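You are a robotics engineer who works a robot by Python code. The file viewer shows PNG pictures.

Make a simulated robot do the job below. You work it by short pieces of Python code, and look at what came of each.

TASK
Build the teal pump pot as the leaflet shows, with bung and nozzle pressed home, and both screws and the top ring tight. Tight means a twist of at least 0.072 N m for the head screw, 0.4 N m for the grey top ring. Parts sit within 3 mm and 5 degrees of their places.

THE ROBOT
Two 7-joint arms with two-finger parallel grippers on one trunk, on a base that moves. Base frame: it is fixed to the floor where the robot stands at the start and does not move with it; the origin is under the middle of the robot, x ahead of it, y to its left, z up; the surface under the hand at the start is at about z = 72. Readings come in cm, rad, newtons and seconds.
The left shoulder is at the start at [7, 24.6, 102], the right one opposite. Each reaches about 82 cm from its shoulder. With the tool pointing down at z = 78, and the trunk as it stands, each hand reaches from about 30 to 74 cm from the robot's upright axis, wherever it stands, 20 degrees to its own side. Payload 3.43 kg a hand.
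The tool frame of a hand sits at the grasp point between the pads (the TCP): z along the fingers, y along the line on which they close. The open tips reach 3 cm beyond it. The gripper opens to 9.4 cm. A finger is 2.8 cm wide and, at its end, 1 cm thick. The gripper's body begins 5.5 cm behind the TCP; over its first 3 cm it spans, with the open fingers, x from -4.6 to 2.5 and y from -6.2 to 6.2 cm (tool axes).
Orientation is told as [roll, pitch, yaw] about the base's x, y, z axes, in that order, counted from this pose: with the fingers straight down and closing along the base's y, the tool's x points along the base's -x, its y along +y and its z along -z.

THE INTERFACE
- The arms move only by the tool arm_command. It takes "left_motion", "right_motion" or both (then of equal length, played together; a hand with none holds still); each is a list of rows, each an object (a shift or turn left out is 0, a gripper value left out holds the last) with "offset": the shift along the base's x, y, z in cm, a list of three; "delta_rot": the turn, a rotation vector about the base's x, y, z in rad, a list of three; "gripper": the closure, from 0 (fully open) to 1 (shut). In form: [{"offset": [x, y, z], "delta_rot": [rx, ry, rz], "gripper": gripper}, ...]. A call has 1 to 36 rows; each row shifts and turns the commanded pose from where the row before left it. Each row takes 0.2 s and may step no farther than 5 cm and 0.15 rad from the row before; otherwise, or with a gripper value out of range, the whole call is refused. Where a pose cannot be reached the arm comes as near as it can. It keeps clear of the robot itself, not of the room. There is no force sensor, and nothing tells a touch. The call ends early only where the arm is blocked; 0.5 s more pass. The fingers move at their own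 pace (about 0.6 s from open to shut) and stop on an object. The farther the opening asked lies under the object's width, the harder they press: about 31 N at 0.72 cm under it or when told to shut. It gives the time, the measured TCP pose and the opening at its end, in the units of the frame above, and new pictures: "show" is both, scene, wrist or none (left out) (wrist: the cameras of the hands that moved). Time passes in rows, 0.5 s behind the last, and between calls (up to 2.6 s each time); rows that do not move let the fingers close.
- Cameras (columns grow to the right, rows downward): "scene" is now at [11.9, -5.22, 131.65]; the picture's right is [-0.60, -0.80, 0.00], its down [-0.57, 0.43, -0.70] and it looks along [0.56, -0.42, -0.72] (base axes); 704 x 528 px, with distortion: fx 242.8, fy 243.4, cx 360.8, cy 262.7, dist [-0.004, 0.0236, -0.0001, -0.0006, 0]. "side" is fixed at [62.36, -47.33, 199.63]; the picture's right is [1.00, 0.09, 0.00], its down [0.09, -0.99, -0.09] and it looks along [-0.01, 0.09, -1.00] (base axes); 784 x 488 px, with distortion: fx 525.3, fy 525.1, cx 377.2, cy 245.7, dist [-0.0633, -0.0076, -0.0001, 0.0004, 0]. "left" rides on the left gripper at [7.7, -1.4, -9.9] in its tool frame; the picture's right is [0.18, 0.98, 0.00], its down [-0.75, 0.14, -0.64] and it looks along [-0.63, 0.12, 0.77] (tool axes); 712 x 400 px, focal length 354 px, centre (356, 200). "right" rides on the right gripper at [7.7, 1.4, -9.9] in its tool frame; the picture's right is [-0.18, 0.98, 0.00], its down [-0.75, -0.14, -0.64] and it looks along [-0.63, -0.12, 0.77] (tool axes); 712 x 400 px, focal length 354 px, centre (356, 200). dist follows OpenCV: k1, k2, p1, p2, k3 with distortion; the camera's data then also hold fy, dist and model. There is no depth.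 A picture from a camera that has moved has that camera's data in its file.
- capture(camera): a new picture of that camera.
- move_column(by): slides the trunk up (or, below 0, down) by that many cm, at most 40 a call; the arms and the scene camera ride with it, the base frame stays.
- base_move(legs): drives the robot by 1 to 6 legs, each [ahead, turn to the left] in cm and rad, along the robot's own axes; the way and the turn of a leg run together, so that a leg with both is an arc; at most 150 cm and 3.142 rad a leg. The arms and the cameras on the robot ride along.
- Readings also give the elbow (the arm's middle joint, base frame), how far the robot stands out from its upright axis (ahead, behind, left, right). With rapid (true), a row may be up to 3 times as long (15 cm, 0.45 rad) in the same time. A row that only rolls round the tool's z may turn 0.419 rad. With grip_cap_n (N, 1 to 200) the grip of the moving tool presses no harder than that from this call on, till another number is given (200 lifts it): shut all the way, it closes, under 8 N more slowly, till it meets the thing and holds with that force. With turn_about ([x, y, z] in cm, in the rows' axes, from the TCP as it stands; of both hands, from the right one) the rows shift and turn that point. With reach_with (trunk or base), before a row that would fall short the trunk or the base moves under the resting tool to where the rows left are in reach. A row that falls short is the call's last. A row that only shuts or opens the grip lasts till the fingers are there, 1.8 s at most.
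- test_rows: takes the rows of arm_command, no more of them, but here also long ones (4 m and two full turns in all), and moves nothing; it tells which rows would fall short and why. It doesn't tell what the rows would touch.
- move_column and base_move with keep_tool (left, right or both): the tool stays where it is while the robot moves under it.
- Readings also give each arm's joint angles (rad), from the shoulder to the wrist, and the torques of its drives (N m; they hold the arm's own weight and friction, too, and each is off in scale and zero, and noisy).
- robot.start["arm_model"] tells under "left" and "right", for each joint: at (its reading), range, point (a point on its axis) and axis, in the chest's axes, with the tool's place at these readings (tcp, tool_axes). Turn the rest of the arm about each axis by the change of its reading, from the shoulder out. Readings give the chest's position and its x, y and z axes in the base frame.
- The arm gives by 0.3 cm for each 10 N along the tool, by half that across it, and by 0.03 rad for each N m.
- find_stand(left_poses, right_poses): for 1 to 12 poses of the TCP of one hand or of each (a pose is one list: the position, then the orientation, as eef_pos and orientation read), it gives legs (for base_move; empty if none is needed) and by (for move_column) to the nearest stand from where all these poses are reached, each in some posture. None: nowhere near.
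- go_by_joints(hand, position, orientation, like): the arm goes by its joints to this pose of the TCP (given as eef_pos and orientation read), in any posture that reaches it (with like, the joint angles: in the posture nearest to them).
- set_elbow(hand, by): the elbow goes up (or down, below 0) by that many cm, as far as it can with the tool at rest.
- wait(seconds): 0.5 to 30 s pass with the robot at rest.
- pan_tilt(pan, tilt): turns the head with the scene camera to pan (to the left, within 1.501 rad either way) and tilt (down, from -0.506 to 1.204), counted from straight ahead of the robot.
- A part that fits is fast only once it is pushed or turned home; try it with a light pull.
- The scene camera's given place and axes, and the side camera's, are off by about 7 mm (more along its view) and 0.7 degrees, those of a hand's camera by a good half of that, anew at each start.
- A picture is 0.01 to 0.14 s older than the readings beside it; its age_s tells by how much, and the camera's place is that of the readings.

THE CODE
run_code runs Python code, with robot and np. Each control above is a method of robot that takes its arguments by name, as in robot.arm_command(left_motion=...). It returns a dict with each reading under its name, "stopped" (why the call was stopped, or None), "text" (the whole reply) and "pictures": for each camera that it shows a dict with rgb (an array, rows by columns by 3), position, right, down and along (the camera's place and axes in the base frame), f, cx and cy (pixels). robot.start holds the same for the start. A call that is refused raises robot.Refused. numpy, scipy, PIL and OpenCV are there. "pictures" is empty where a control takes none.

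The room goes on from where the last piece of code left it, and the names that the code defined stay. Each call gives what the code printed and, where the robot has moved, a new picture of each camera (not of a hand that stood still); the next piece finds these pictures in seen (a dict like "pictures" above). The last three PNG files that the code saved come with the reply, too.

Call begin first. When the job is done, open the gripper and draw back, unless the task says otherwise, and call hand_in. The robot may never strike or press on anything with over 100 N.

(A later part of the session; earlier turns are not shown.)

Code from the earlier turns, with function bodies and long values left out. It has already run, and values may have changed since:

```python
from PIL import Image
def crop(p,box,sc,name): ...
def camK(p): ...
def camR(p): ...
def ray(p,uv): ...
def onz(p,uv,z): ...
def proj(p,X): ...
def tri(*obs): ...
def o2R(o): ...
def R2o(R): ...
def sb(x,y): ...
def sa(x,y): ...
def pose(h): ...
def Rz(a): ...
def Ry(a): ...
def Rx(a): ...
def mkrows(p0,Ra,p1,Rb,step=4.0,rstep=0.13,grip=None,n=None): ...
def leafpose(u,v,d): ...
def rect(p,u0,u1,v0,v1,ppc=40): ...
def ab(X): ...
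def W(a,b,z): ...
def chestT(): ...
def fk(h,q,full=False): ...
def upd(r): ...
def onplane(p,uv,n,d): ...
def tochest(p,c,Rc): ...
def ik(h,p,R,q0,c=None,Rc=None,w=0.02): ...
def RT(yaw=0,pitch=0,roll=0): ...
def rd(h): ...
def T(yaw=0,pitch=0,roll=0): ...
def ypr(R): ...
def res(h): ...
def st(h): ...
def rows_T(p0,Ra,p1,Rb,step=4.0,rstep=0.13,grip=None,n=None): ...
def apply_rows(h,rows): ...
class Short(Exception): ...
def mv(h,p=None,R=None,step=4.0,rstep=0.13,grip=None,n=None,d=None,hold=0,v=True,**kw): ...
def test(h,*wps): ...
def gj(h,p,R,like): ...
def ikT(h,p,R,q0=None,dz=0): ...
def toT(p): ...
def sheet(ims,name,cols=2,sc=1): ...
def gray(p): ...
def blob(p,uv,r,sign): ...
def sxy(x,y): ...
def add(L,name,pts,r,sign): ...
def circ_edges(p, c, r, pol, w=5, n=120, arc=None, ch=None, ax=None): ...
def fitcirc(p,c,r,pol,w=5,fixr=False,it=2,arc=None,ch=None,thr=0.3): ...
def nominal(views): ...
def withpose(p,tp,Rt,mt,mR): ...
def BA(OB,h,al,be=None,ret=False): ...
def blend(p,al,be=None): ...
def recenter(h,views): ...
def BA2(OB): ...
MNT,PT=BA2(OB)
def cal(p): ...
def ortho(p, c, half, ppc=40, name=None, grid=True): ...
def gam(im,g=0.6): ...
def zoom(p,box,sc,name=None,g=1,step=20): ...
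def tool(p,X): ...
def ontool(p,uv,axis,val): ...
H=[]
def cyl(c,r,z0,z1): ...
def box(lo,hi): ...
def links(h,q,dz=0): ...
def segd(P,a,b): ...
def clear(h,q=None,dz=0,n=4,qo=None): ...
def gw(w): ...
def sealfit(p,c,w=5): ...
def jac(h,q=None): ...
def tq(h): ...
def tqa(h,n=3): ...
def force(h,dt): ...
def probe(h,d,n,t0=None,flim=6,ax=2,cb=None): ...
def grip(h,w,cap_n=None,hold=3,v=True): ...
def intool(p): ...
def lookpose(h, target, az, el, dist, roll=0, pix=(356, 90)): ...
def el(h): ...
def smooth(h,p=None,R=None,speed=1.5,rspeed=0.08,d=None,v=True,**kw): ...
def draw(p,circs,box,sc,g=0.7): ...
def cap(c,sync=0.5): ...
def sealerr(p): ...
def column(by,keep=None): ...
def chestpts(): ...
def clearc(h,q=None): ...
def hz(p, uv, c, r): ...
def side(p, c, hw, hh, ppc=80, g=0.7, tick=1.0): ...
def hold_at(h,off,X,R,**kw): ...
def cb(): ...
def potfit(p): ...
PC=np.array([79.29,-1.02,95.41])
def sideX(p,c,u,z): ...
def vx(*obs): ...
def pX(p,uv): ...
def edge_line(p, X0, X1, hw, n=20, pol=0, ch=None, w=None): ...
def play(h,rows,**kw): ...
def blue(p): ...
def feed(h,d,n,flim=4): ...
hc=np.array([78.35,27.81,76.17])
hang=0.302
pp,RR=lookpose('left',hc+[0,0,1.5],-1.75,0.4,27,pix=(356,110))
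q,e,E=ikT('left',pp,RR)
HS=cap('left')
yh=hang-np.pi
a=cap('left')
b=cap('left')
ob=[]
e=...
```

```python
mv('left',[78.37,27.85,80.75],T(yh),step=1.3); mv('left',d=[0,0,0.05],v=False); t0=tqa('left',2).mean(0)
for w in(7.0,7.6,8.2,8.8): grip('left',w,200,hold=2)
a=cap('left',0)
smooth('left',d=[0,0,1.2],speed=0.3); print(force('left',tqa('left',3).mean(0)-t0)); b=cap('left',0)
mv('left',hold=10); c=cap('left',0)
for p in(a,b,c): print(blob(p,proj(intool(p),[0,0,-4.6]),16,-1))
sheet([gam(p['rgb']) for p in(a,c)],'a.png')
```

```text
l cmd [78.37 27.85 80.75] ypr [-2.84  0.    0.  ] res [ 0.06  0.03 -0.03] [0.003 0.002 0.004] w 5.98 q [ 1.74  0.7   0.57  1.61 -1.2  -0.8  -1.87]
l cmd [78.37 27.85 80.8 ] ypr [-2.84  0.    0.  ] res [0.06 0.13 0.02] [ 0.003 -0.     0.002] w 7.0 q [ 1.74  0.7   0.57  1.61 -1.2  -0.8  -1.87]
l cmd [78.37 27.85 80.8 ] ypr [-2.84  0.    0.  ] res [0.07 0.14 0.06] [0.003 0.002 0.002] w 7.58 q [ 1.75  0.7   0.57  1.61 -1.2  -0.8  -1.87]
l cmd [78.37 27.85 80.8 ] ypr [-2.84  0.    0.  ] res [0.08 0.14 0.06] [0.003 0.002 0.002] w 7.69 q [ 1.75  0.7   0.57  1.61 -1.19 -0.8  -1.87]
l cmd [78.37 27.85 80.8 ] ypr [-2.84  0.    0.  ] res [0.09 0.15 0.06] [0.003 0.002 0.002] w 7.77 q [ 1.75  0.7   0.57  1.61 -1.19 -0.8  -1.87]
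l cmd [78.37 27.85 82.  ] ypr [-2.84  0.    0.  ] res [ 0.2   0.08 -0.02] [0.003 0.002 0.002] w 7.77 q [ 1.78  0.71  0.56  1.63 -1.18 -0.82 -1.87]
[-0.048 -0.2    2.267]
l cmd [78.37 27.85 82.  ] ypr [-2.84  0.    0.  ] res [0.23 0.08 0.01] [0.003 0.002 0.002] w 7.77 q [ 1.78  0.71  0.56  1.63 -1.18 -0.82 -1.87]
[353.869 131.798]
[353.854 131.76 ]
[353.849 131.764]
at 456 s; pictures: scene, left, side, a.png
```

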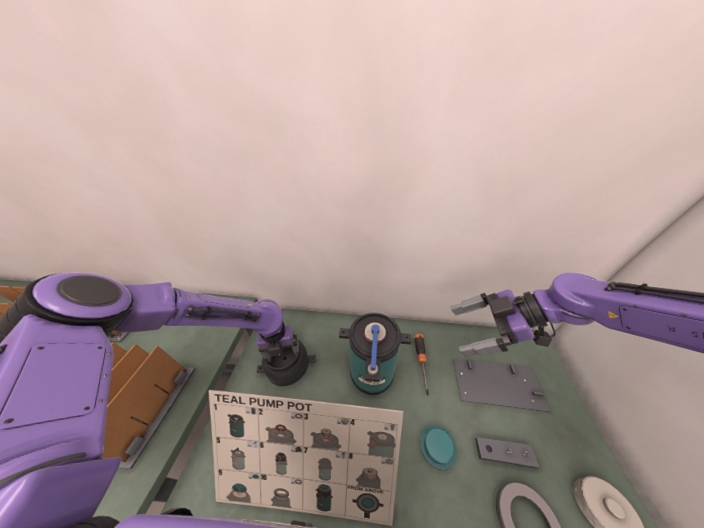

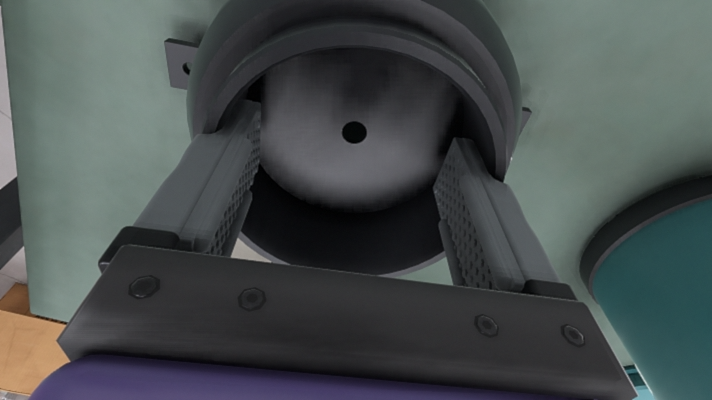

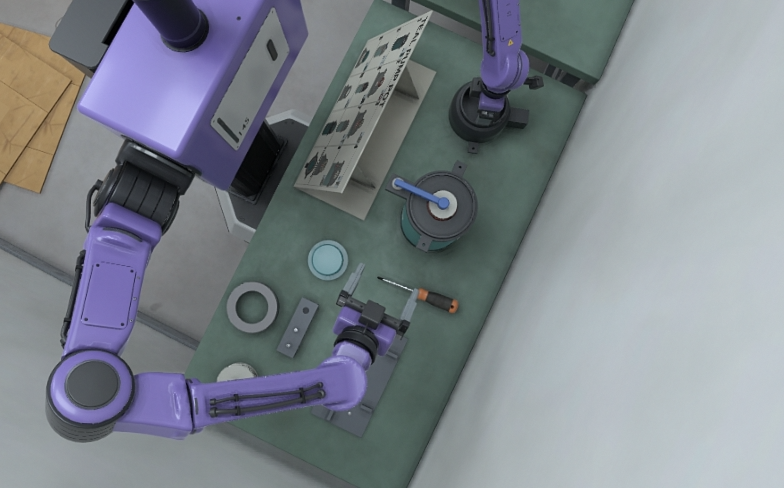

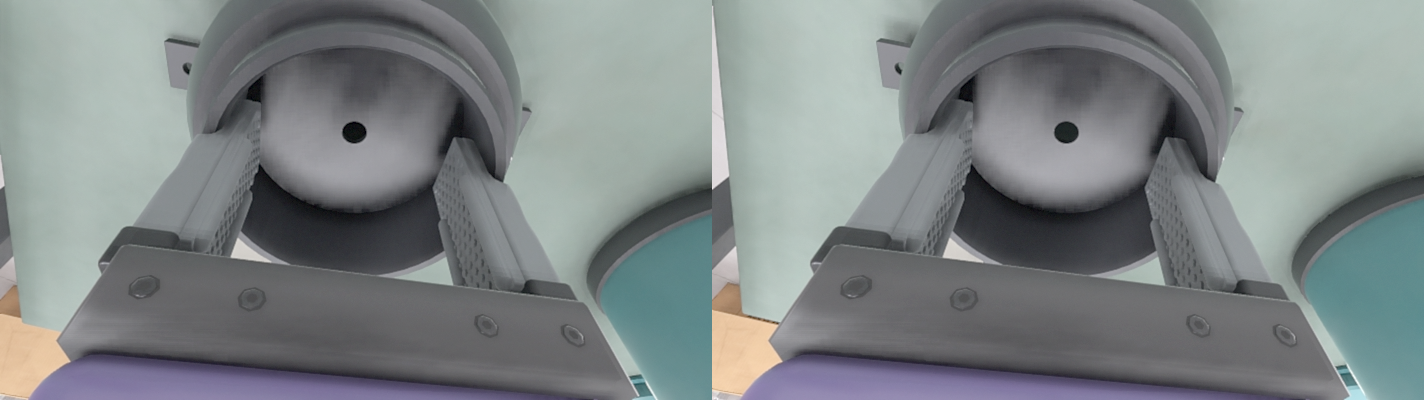

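```python
smooth('left',[78.4,27.8,110],speed=2); smooth('left',R=T(-1.4),rspeed=.1); smooth('left',R=T(0),rspeed=.1)
c=cap('left'); print(blob(c,proj(intool(c),[0,0,-4.6]),16,-1))
mv('right',[78,-18,112],T(0.2)); PV=[]
for p_,R_ in(([75,-2,110],T(0.2)),([74,-1,109],T(0.0,0.1))):
    mv('right',p_,R_); p=cap('right'); PV.append(p); print(potfit(p),clear('right'))
```

```text
l cmd [ 78.4  27.8 110. ] ypr [-2.84  0.    0.  ] res [ 0.1   0.06 -0.11] [0.001 0.001 0.002] w 7.77 q [ 2.52  0.89  0.56  1.88 -0.66 -1.5  -1.77]
l cmd [ 78.4  27.8 110. ] ypr [-1.4  0.   0. ] res [ 0.05  0.12 -0.18] [ 0.004 -0.    -0.006] w 7.77 q [ 2.68  0.62  0.27  1.88 -0.46 -1.23 -0.6 ]
l cmd [ 78.4  27.8 110. ] ypr [-0.  0. -0.] res [ 0.11  0.22 -0.18] [-0.003  0.003 -0.003] w 7.77 q [ 2.74  0.27  0.03  1.88 -0.06 -1.03  0.41]
[356.817 157.591]
r cmd [ 78. -18. 112.] ypr [0.2 0.  0. ] res [0.05 0.17 0.11] [-0.004  0.005  0.002] w 9.38 q [ 2.79 -0.24  0.08  1.86  0.54 -1.09  0.1 ]
r cmd [ 75.  -2. 110.] ypr [0.2 0.  0. ] res [-0.28 -0.12  0.23] [-0.001  0.007  0.002] w 9.38 q [ 2.66 -0.2   0.55  1.75  0.16 -1.04  0.73]
{'hR': array([79.225, -9.713, 95.41 ]), 'hL': array([79.974,  7.402, 95.41 ])} [(17.0, 'rail', 'o_rail'), (18.3, 'wrist', 'o_wrist'), (19.4, 'rail', 'pot'), (19.5, 'fore', 'o_wrist')]
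r cmd [ 74.  -1. 109.] ypr [ 0.   0.1 -0. ] res [-0.12  0.07  0.01] [-0.001 -0.003 -0.001] w 9.38 q [ 2.58 -0.2   0.58  1.69  0.18 -1.12  0.97]
{'hR': array([79.209, -9.783, 95.41 ]), 'hL': array([79.076,  6.696, 95.41 ])} [(15.7, 'rail', 'o_rail'), (17.1, 'wrist', 'o_wrist'), (18.2, 'rail', 'pot'), (18.3, 'wrist', 'o_rail')]
at 478 s; pictures: scene, right, left, side
```

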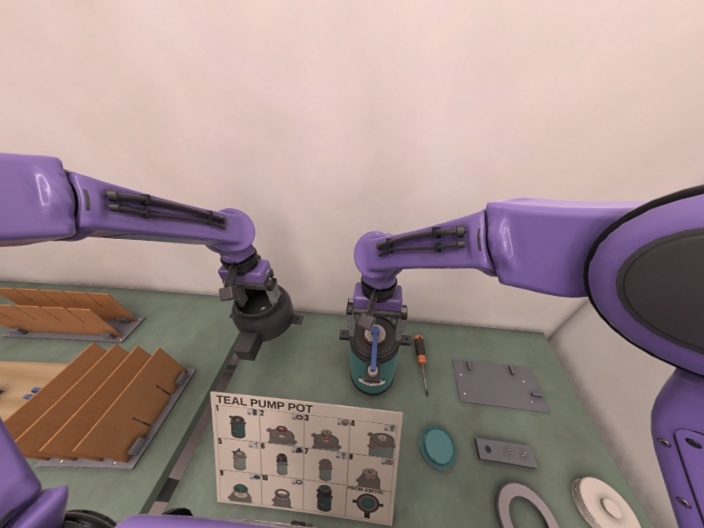

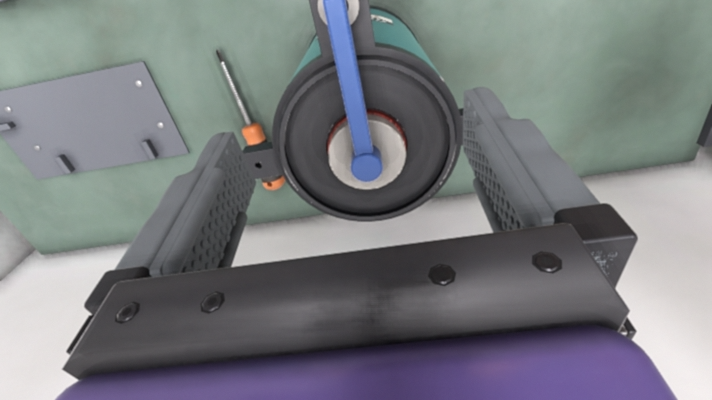

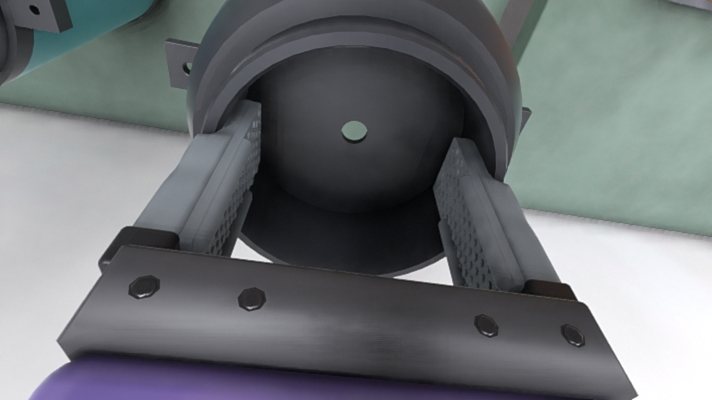

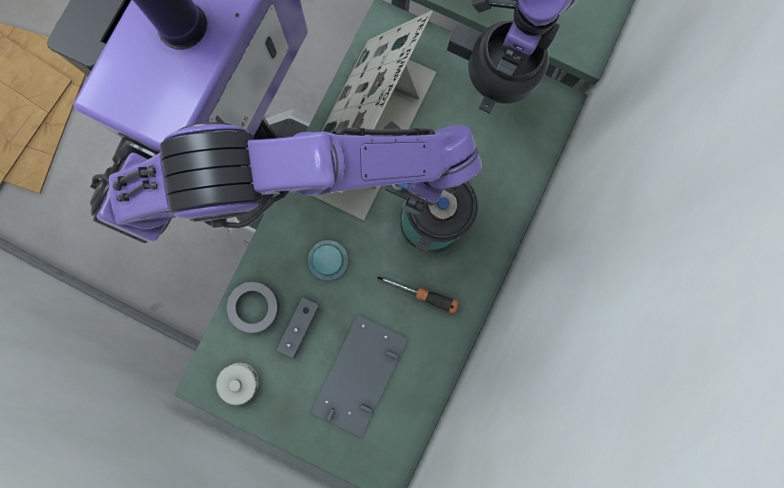

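```python
PC=np.array([79.22,-1.04,95.41])
mv('right',[76,-20,110],T(0.8,-0.2))
def elbow(h,by): upd(robot.set_elbow(hand=h,by=by)); st(h); print(el(h))
elbow('right',-12)
pp,RR=lookpose('right',PC+[0,-6,1.5],1.57,0.12,23,pix=(356,80)); mv('right',pp+[0,-3,2],RR); mv('right',pp,RR)
elbow('left',-10)
smooth('left',[PC[0],PC[1],110],T(0),speed=2); p=cap('left'); print(clear('left'))
smooth('left',[PC[0],PC[1],108.5],T(0),speed=1)
a=cap('right'); b=cap('left')
Image.fromarray(side(a,PC+[0,0,3],13,6,58,g=.5)).save('a.png')
```

```text
r cmd [ 76. -20. 110.] ypr [ 0.8 -0.2  0. ] res [ 0.28 -0.04 -0.1 ] [-0.     0.003  0.007] w 9.38 q [ 2.72  0.46  0.34  2.09 -0.45 -0.82  0.03]
r cmd [ 76. -20. 110.] ypr [ 0.8 -0.2  0. ] res [ 0.31  0.07 -0.12] [-0.     0.004  0.004] w 9.38 q [ 2.29  0.94  0.9   2.09 -0.9  -1.34  0.55]
[ 52.6 -47.9 135.6]
r cmd [ 80.03 -20.04 103.58] ypr [ 1.614 -1.086  0.015] res [ 0.44 -0.05 -0.06] [0.002 0.    0.003] w 9.38 q [ 1.56  1.1   1.25  1.64 -0.08 -1.18 -1.34]
r cmd [ 80.03 -17.04 101.58] ypr [ 1.614 -1.086  0.015] res [ 0.21 -0.01  0.03] [0.002 0.    0.003] w 9.38 q [ 1.52  1.03  1.24  1.64 -0.1  -1.08 -1.38]
l cmd [ 78.44  27.88 109.92] ypr [-0.001  0.002 -0.001] res [ 0.    0.01 -0.08] [ 0.001  0.001 -0.002] w 7.77 q [ 2.5   0.89  0.56  1.88 -0.68 -1.47  1.05]
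[ 50.9  44.9 138.8]
l cmd [ 79.22  -1.04 110.  ] ypr [-0.  0. -0.] res [ 0.03  0.09 -0.07] [-0.001  0.005 -0.004] w 7.77 q [ 2.25  0.12  0.89  1.56 -0.42 -1.33  1.39]
[(13.6, 'fing', 'o_fing'), (15.4, 'rail', 'o_conn'), (15.9, 'rail', 'o_fing'), (16.2, 'wrist', 'wall')]
l cmd [ 79.22  -1.04 108.5 ] ypr [0. 0. 0.] res [ 0.09 -0.02 -0.03] [-0.001  0.002  0.004] w 7.77 q [ 2.22  0.11  0.88  1.56 -0.45 -1.31  1.4 ]
at 494 s; pictures: scene, right, left, side, a.png
```

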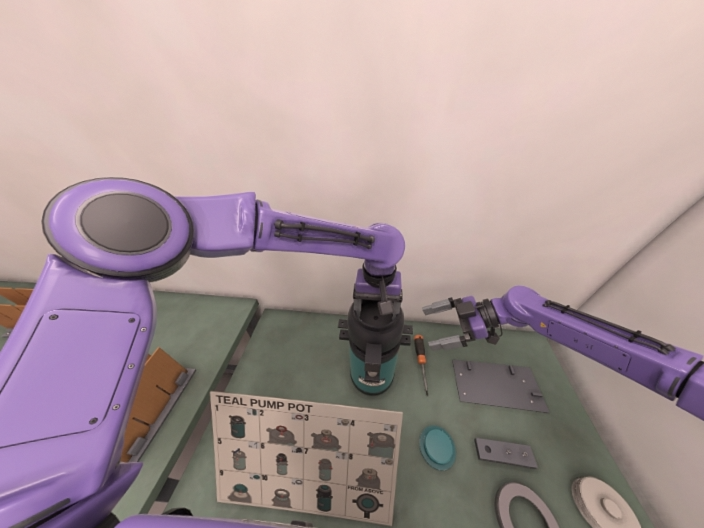

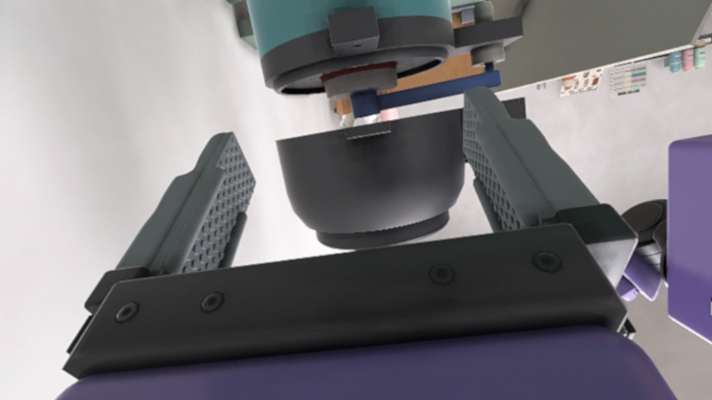

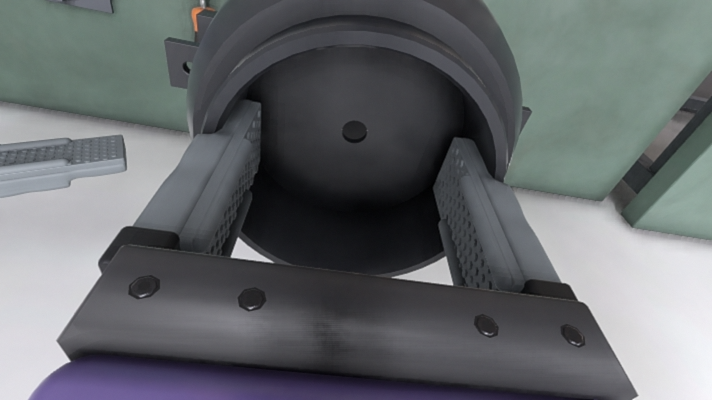

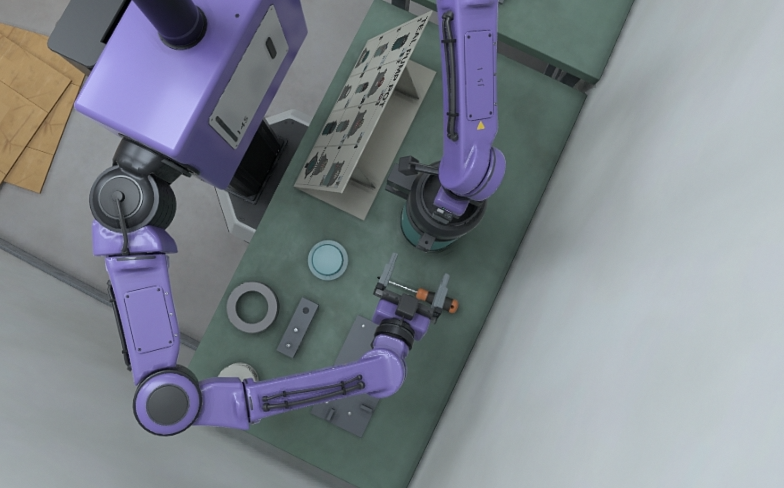

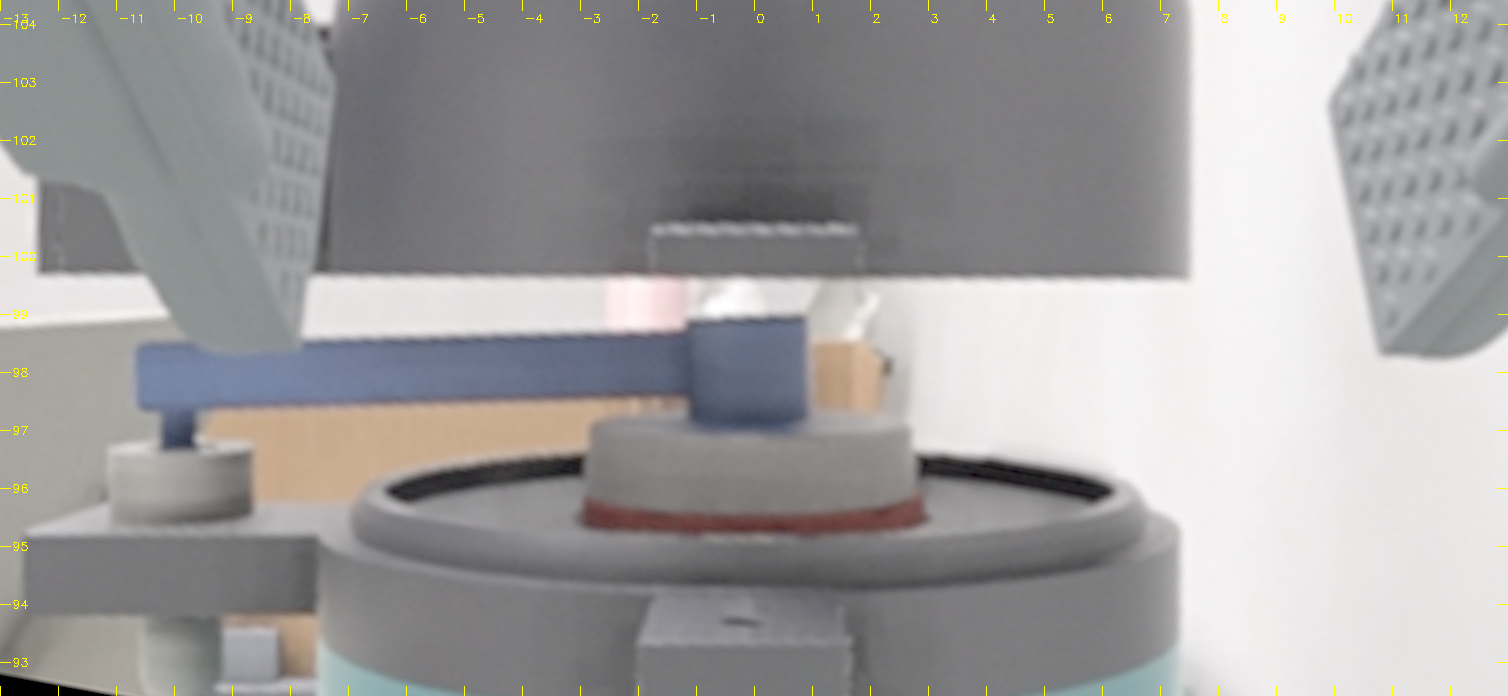

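```python
smooth('left',d=[-0.14,0,-3.3],speed=0.7)
a=cap('right')
pp2,RR2=lookpose('right',PC+[0,0,1],0.85,0.12,29,pix=(356,70)); q,e,E=ikT('right',pp2,RR2); print(clear('right',q))
mv('right',pp+[-3,-3,1],RR); mv('right',pp2,RR2); b=cap('right')
sheet([side(p,PC+[0,0,0.6],9,2.5,85,g=.5,tick=.5) for p in(a,b)],'a.png',1)
```

```text
l cmd [ 79.12  -1.04 105.15] ypr [ 0.002  0.001 -0.   ] res [-0.07 -0.1  -0.09] [-0.001 -0.001  0.002] w 7.77 q [ 2.17  0.1   0.85  1.58 -0.52 -1.23  1.4 ]
[(9.0, 'rail', 'leaf'), (9.6, 'upper', 'rwall'), (10.8, 'fore', 'rwall'), (11.7, 'fing', 'o_fing')]
r cmd [ 77.03 -20.04 102.58] ypr [ 1.614 -1.086  0.015] res [-0.01 -0.06  0.06] [-0.001  0.    -0.001] w 9.38 q [ 1.53  1.2   1.25  1.78 -0.15 -1.11 -1.36]
r cmd [ 69.31 -13.65 102.12] ypr [ 0.89  -1.11   0.014] res [ 0.1   0.14 -0.04] [-0.003 -0.001 -0.003] w 9.38 q [ 2.3   1.1   0.23  2.51 -0.84  0.46 -1.12]
at 502 s; pictures: scene, right, left, side, a.png
```

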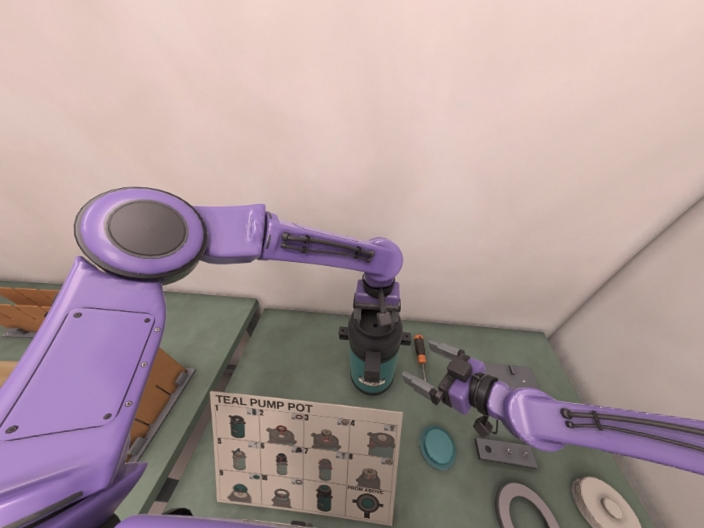

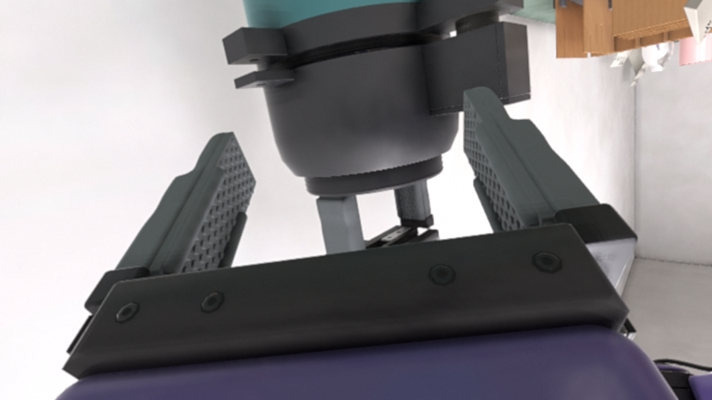

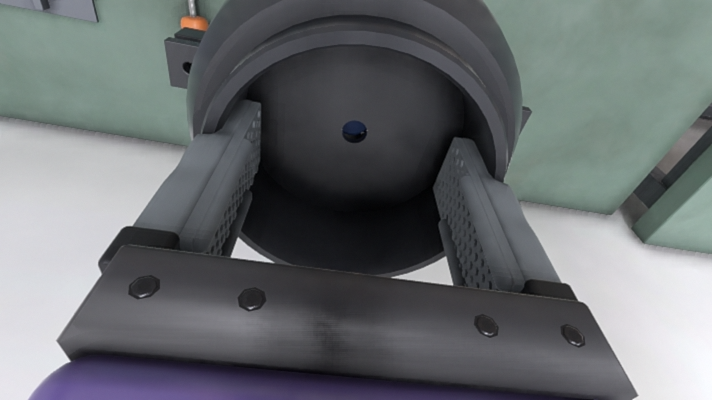

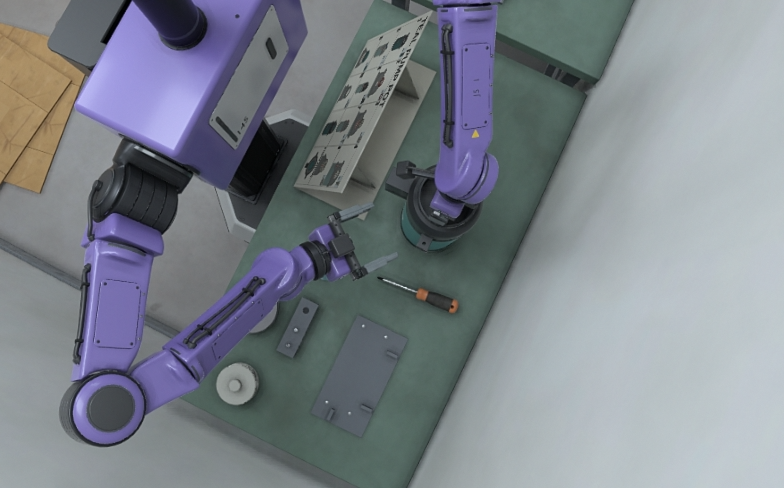

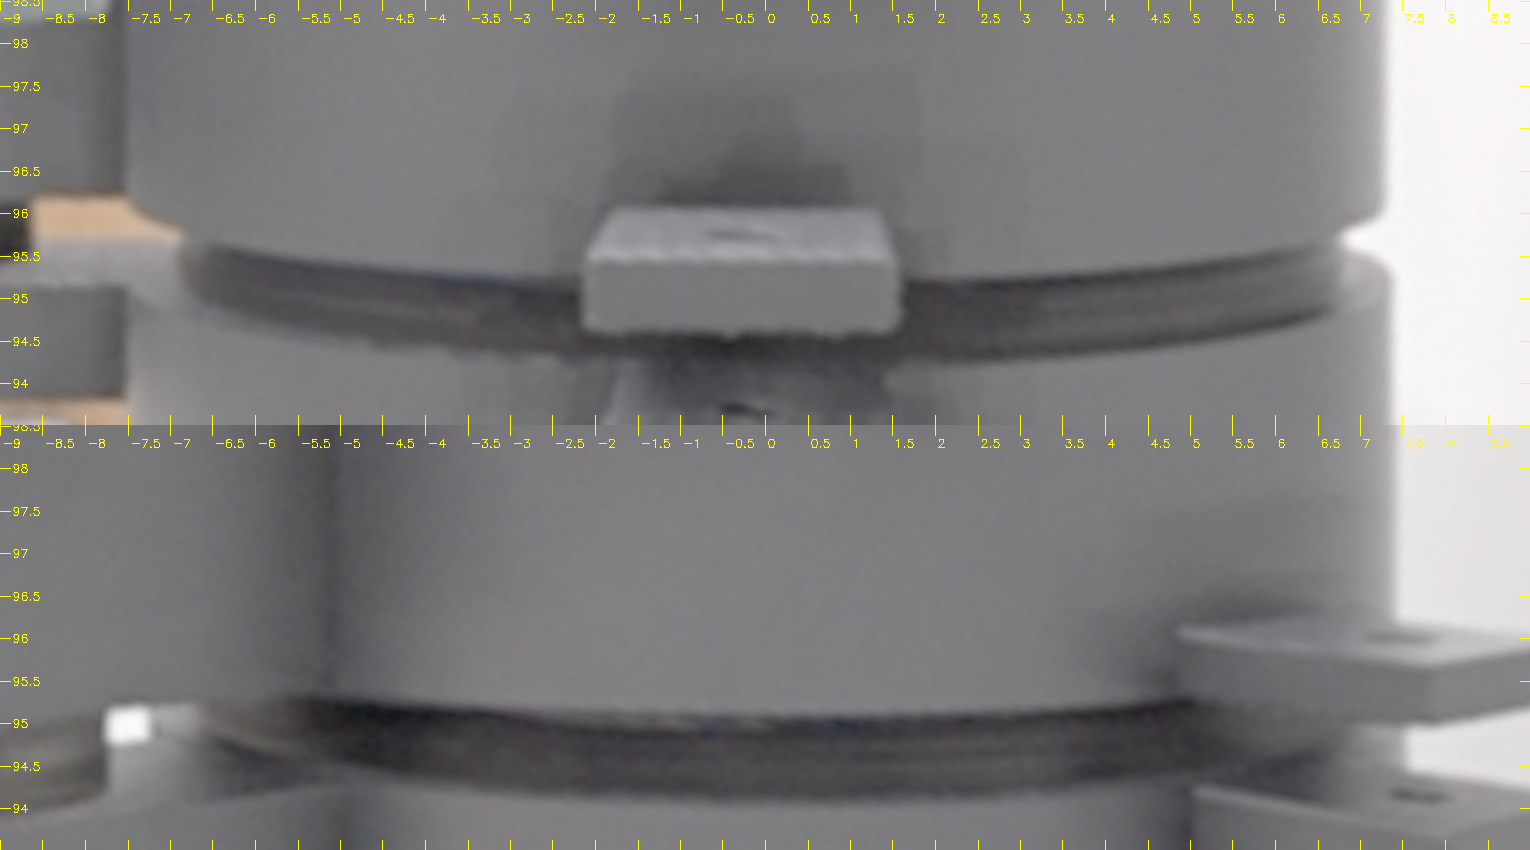

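```python
mv('left',d=[0.06,-0.16,-0.1]); b=cap('right'); t0=tqa('left',2).mean(0)
probe('left',[0,0,-0.15],7,t0=t0,flim=3.5)
c=cap('right')
sheet([side(p,PC+[0,0,0.0],9.5,2.5,80,g=.5,tick=.5) for p in(b,c)],'a.png',1)
```

```text
l cmd [ 79.18  -1.2  105.05] ypr [ 0.002  0.001 -0.   ] res [-0.01  0.05 -0.12] [-0.001  0.001  0.002] w 7.77 q [ 2.17  0.09  0.85  1.57 -0.52 -1.23  1.4 ]
[ 79.18  -1.2  104.9 ] res [0.   0.06 0.02] F [ 0.5 -0.6 -1. ] [-0.29 -0.42 -0.17 -0.2   0.02  0.08 -0.06] 
[ 79.18  -1.2  104.75] res [0.05 0.1  0.1 ] F [ 0.3 -0.5 -0.2] [-0.05 -0.34  0.15 -0.34  0.01  0.04 -0.01] 
[ 79.18  -1.2  104.6 ] res [0.11 0.07 0.04] F [ 0.9 -0.9 -1. ] [-0.23 -0.6  -0.07 -0.55 -0.01  0.1   0.02] 
[ 79.18  -1.2  104.45] res [-0.08  0.1  -0.03] F [-0.7 -0.1  1. ] [ 0.75 -0.54  0.14  0.47  0.01  0.04  0.08] 
[ 79.18  -1.2  104.3 ] res [0.02 0.   0.05] F [ 0.1 -0.2  0.3] [ 0.54 -0.04 -0.28  0.18  0.02  0.14  0.05] 
[ 79.18  -1.2  104.15] res [0.02 0.   0.19] F [ 0.9 -1.3 -3.9] [-1.18 -0.86 -0.68  0.64 -0.05  0.27 -0.04]
at 507 s; pictures: scene, left, side, a.png
```

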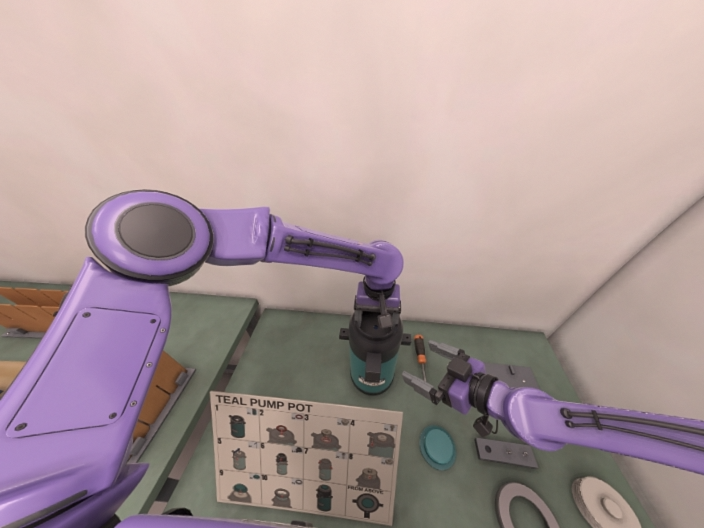

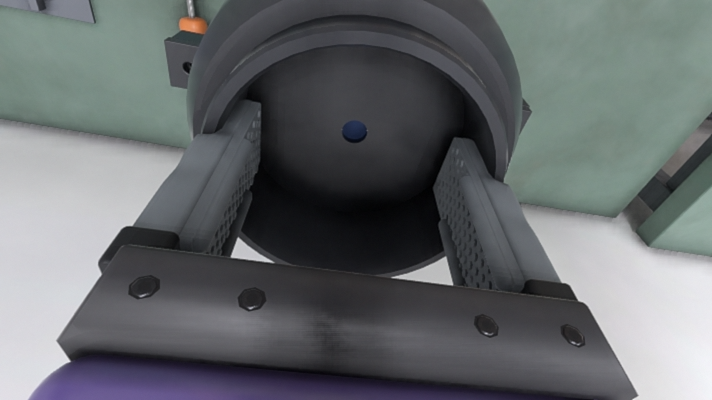

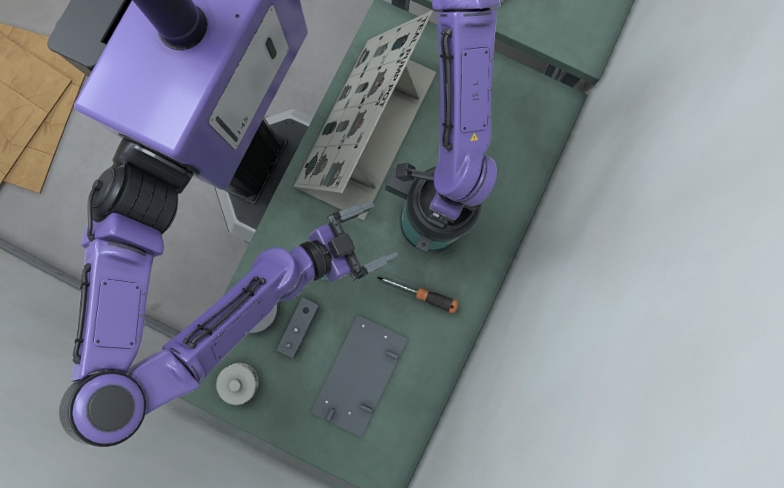

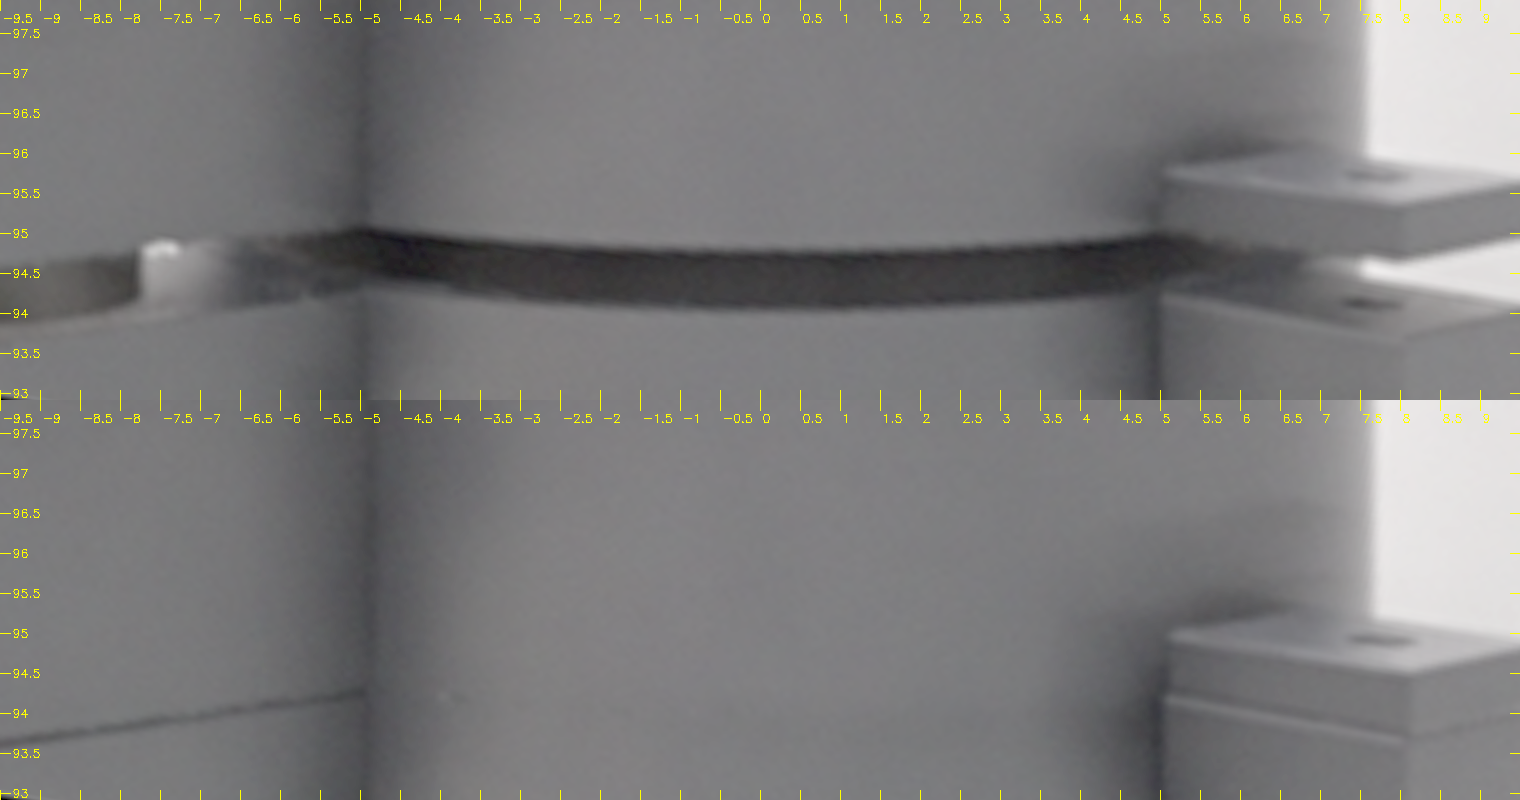

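```python
HRp=PC+[0,-8.7,0]; HLp=PC+[0,8.7,0]
mv('right',pp+[-3,-3,1],RR); print(el('right'))
pp3,RR3=lookpose('right',HRp,1.57,0.25,17,pix=(356,70)); q,e,E=ikT('right',pp3,RR3); print(pp3,clear('right',q))
mv('right',pp3,RR3); a=cap('right')
sheet([side(a,HRp+[0,-1,0],3,1.8,220,g=.5,tick=.5),side(a,PC+[0,0,0],9.5,2,75,g=.5,tick=.5)],'a.png',1)
```

```text
r cmd [ 77.03 -20.04 102.58] ypr [ 1.614 -1.086  0.015] res [-0.2   0.13 -0.01] [ 0.002  0.008 -0.004] w 9.38 q [ 1.69  1.18  1.07  1.79 -0.07 -1.09 -1.4 ]
[ 50.8 -52.1 124. ]
[ 80.096 -13.249 100.175] [(8.3, 'fing', 'o_fing'), (9.0, 'conn', 'o_rail'), (10.1, 'rail', 'pot'), (10.2, 'fing', 'o_rail')]
r cmd [ 80.1  -13.25 100.17] ypr [ 1.602 -0.98   0.024] res [-0.2   0.16  0.22] [0.002 0.001 0.004] w 9.38 q [ 1.69  0.93  1.05  1.7  -0.16 -0.91 -1.35]
at 513 s; pictures: scene, right, side, a.png
```

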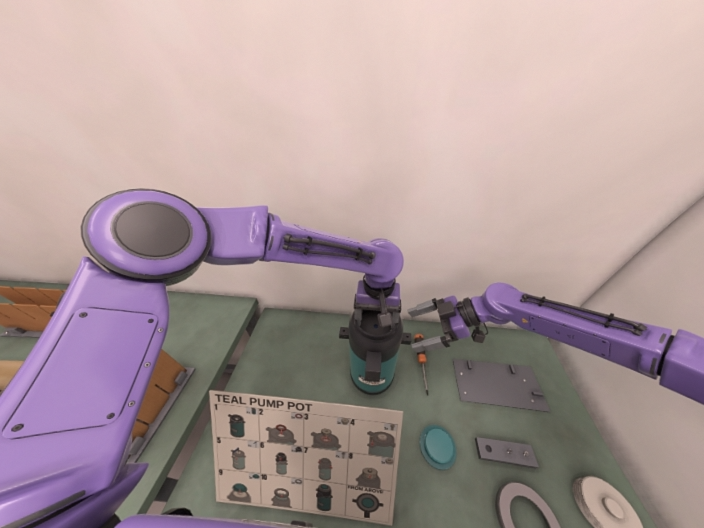

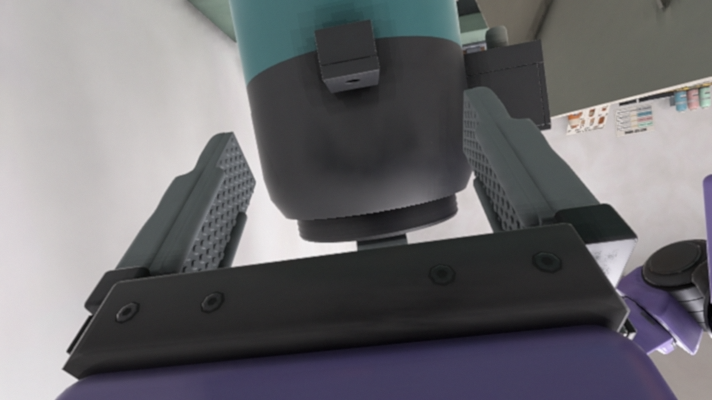

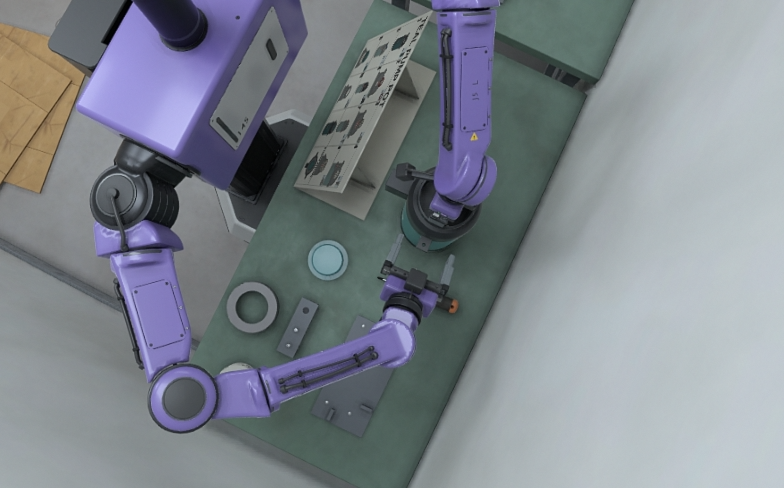

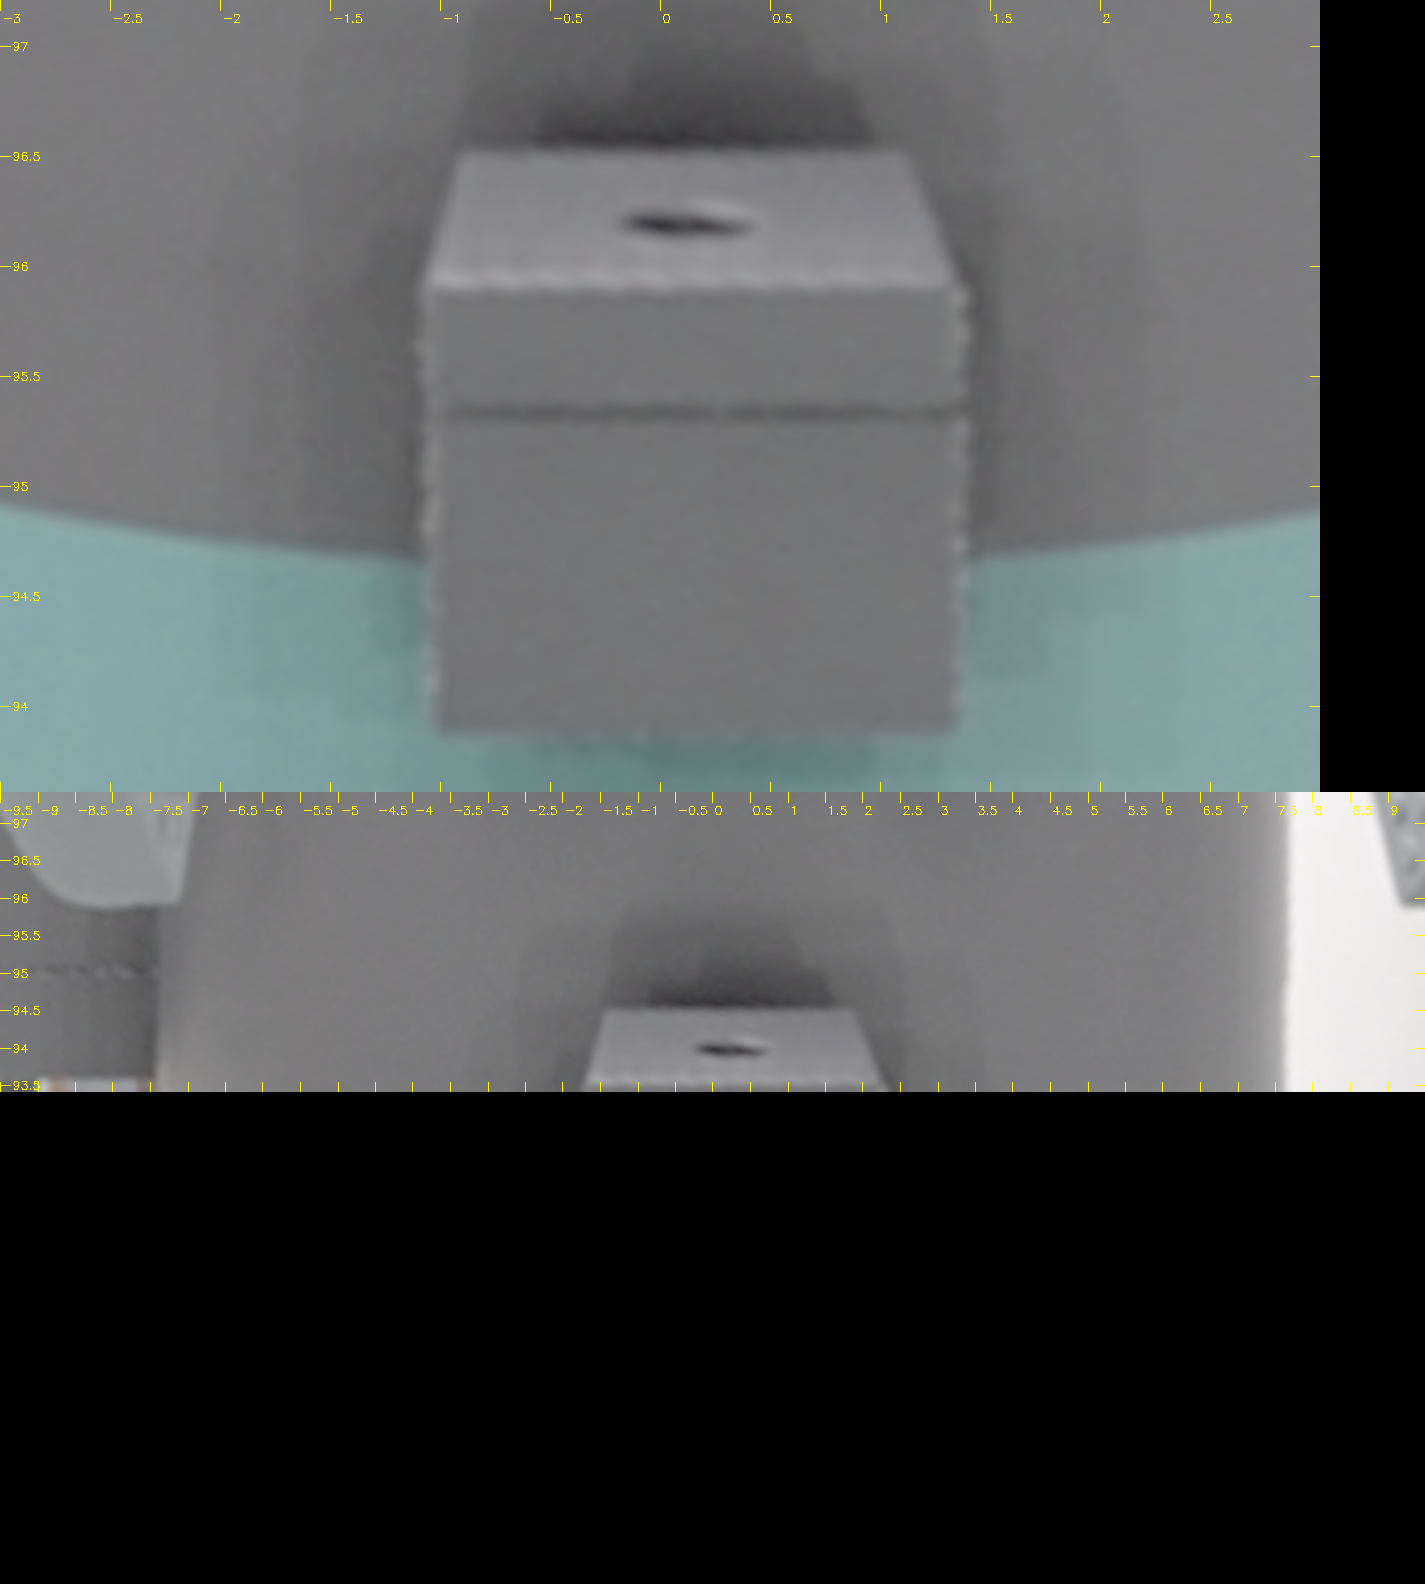

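```python
mv('left',d=[0,0,0.1],v=False); grip('left',7.7,hold=1,v=False); grip('left',6.0); mv('left',d=[0,0,8],step=1.5,v=False); grip('left',9.4)
mv('right',[78,-24,110],T(1.0,-0.4),v=False)
ZL=95.95
def nadir(h,X,yaw,hgt):
    R=T(yaw,0.35); return np.array(X)+[0,0,hgt]-R@MNT[h][0],R
p1,R1=nadir('left',HLp+[0,0,.5],1.57,18); q,e,E=ikT('left',p1,R1); print(p1,q,e,clear('left',q))
mv('left',[78,14,113],T(0.8)); mv('left',p1+[0,0,8],R1); mv('left',p1,R1,step=2); a=cap('left')
mv('left',p1+[0,0,10],R1)
p2,R2=nadir('right',HRp+[0,0,.5],-1.57,18)
mv('right',[78,-18,113],T(-0.5)); q,e,E=ikT('right',p2,R2); print(p2,q,e,clear('right',q))
mv('left',[76,22,114],T(0))
mv('right',p2+[0,0,8],R2); mv('right',p2,R2,step=2); b=cap('right')
sheet([gam(ortho(a,[*HLp[:2],ZL],1.6,220),.5),gam(ortho(b,[*HRp[:2],ZL],1.6,220),.5)],'a.png'); print(a['position'],b['position'])
```

```text
l cmd [ 79.18  -1.2  104.25] ypr [ 0.002  0.001 -0.   ] res [ 0.05 -0.02  0.06] [-0.003  0.001  0.001] w 5.94 q [ 2.17  0.09  0.85  1.57 -0.53 -1.22  1.4 ]
l cmd [ 79.18  -1.2  112.25] ypr [ 0.002  0.001 -0.   ] res [-0.12 -0.04  0.11] [ 0.007  0.001 -0.001] w 9.39 q [ 2.29  0.12  0.9   1.54 -0.37 -1.4   1.4 ]
[ 77.845  11.75  101.783] [ 2.403  0.332  0.359  1.908 -0.079 -0.654  2.005] 3.4398623098469893e-05 [(12.2, 'rail', 'pot'), (13.2, 'conn', 'pot'), (14.0, 'hand', 'pot'), (14.7, 'rail', 'leaf')]
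l cmd [ 78.  14. 113.] ypr [ 0.8  0.  -0. ] res [-0.08  0.19 -0.03] [ 0.001  0.004 -0.   ] w 9.39 q [ 2.57  0.4   0.57  1.86 -0.35 -1.26  1.88]
l cmd [ 77.85  11.75 109.78] ypr [ 1.57  0.35 -0.  ] res [ 0.01  0.23 -0.09] [0.004 0.003 0.006] w 9.39 q [ 2.56  0.46  0.45  1.92 -0.15 -0.9   2.25]
l cmd [ 77.85  11.75 101.78] ypr [1.57 0.35 0.  ] res [-0.15 -0.04  0.18] [0.005 0.001 0.002] w 9.39 q [ 2.37  0.42  0.43  1.92 -0.26 -0.69  2.16]
l cmd [ 77.85  11.75 111.78] ypr [ 1.57  0.35 -0.  ] res [ 0.05 -0.03  0.28] [0.005 0.    0.002] w 9.39 q [ 2.59  0.46  0.46  1.91 -0.12 -0.96  2.27]
r cmd [ 78. -18. 113.] ypr [-0.5 -0.  -0. ] res [0.02 0.21 0.1 ] [ 0.     0.007 -0.006] w 9.38 q [ 2.72  0.13  0.32  1.86 -0.   -1.1   1.23]
[ 77.688 -13.374 101.518] [ 2.454  0.117  0.243  1.902  0.367 -0.638  1.673] 1.3270233944074296e-05 [(11.8, 'rail', 'pot'), (12.7, 'conn', 'pot'), (13.6, 'hand', 'pot'), (13.8, 'cam', 'o_cam')]
l cmd [ 76.  22. 114.] ypr [-0.  0.  0.] res [ 0.05  0.04 -0.02] [ 0.005  0.004 -0.002] w 9.39 q [ 2.59  0.78  0.62  1.97 -0.55 -1.5   1.19]
r cmd [ 77.69 -13.37 109.52] ypr [-1.57  0.35  0.  ] res [0.13 0.03 0.09] [ 0.002  0.007 -0.006] w 9.38 q [ 2.65  0.12  0.25  1.91  0.42 -0.86  1.82]
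r cmd [ 77.69 -13.37 101.52] ypr [-1.57  0.35  0.  ] res [-0.12  0.05  0.03] [ 0.003  0.004 -0.002] w 9.38 q [ 2.45  0.11  0.24  1.91  0.38 -0.64  1.67]
[ 79.058   7.605 113.959] [ 79.208  -9.706 113.941]
at 538 s; pictures: scene, right, left, side, a.png
```

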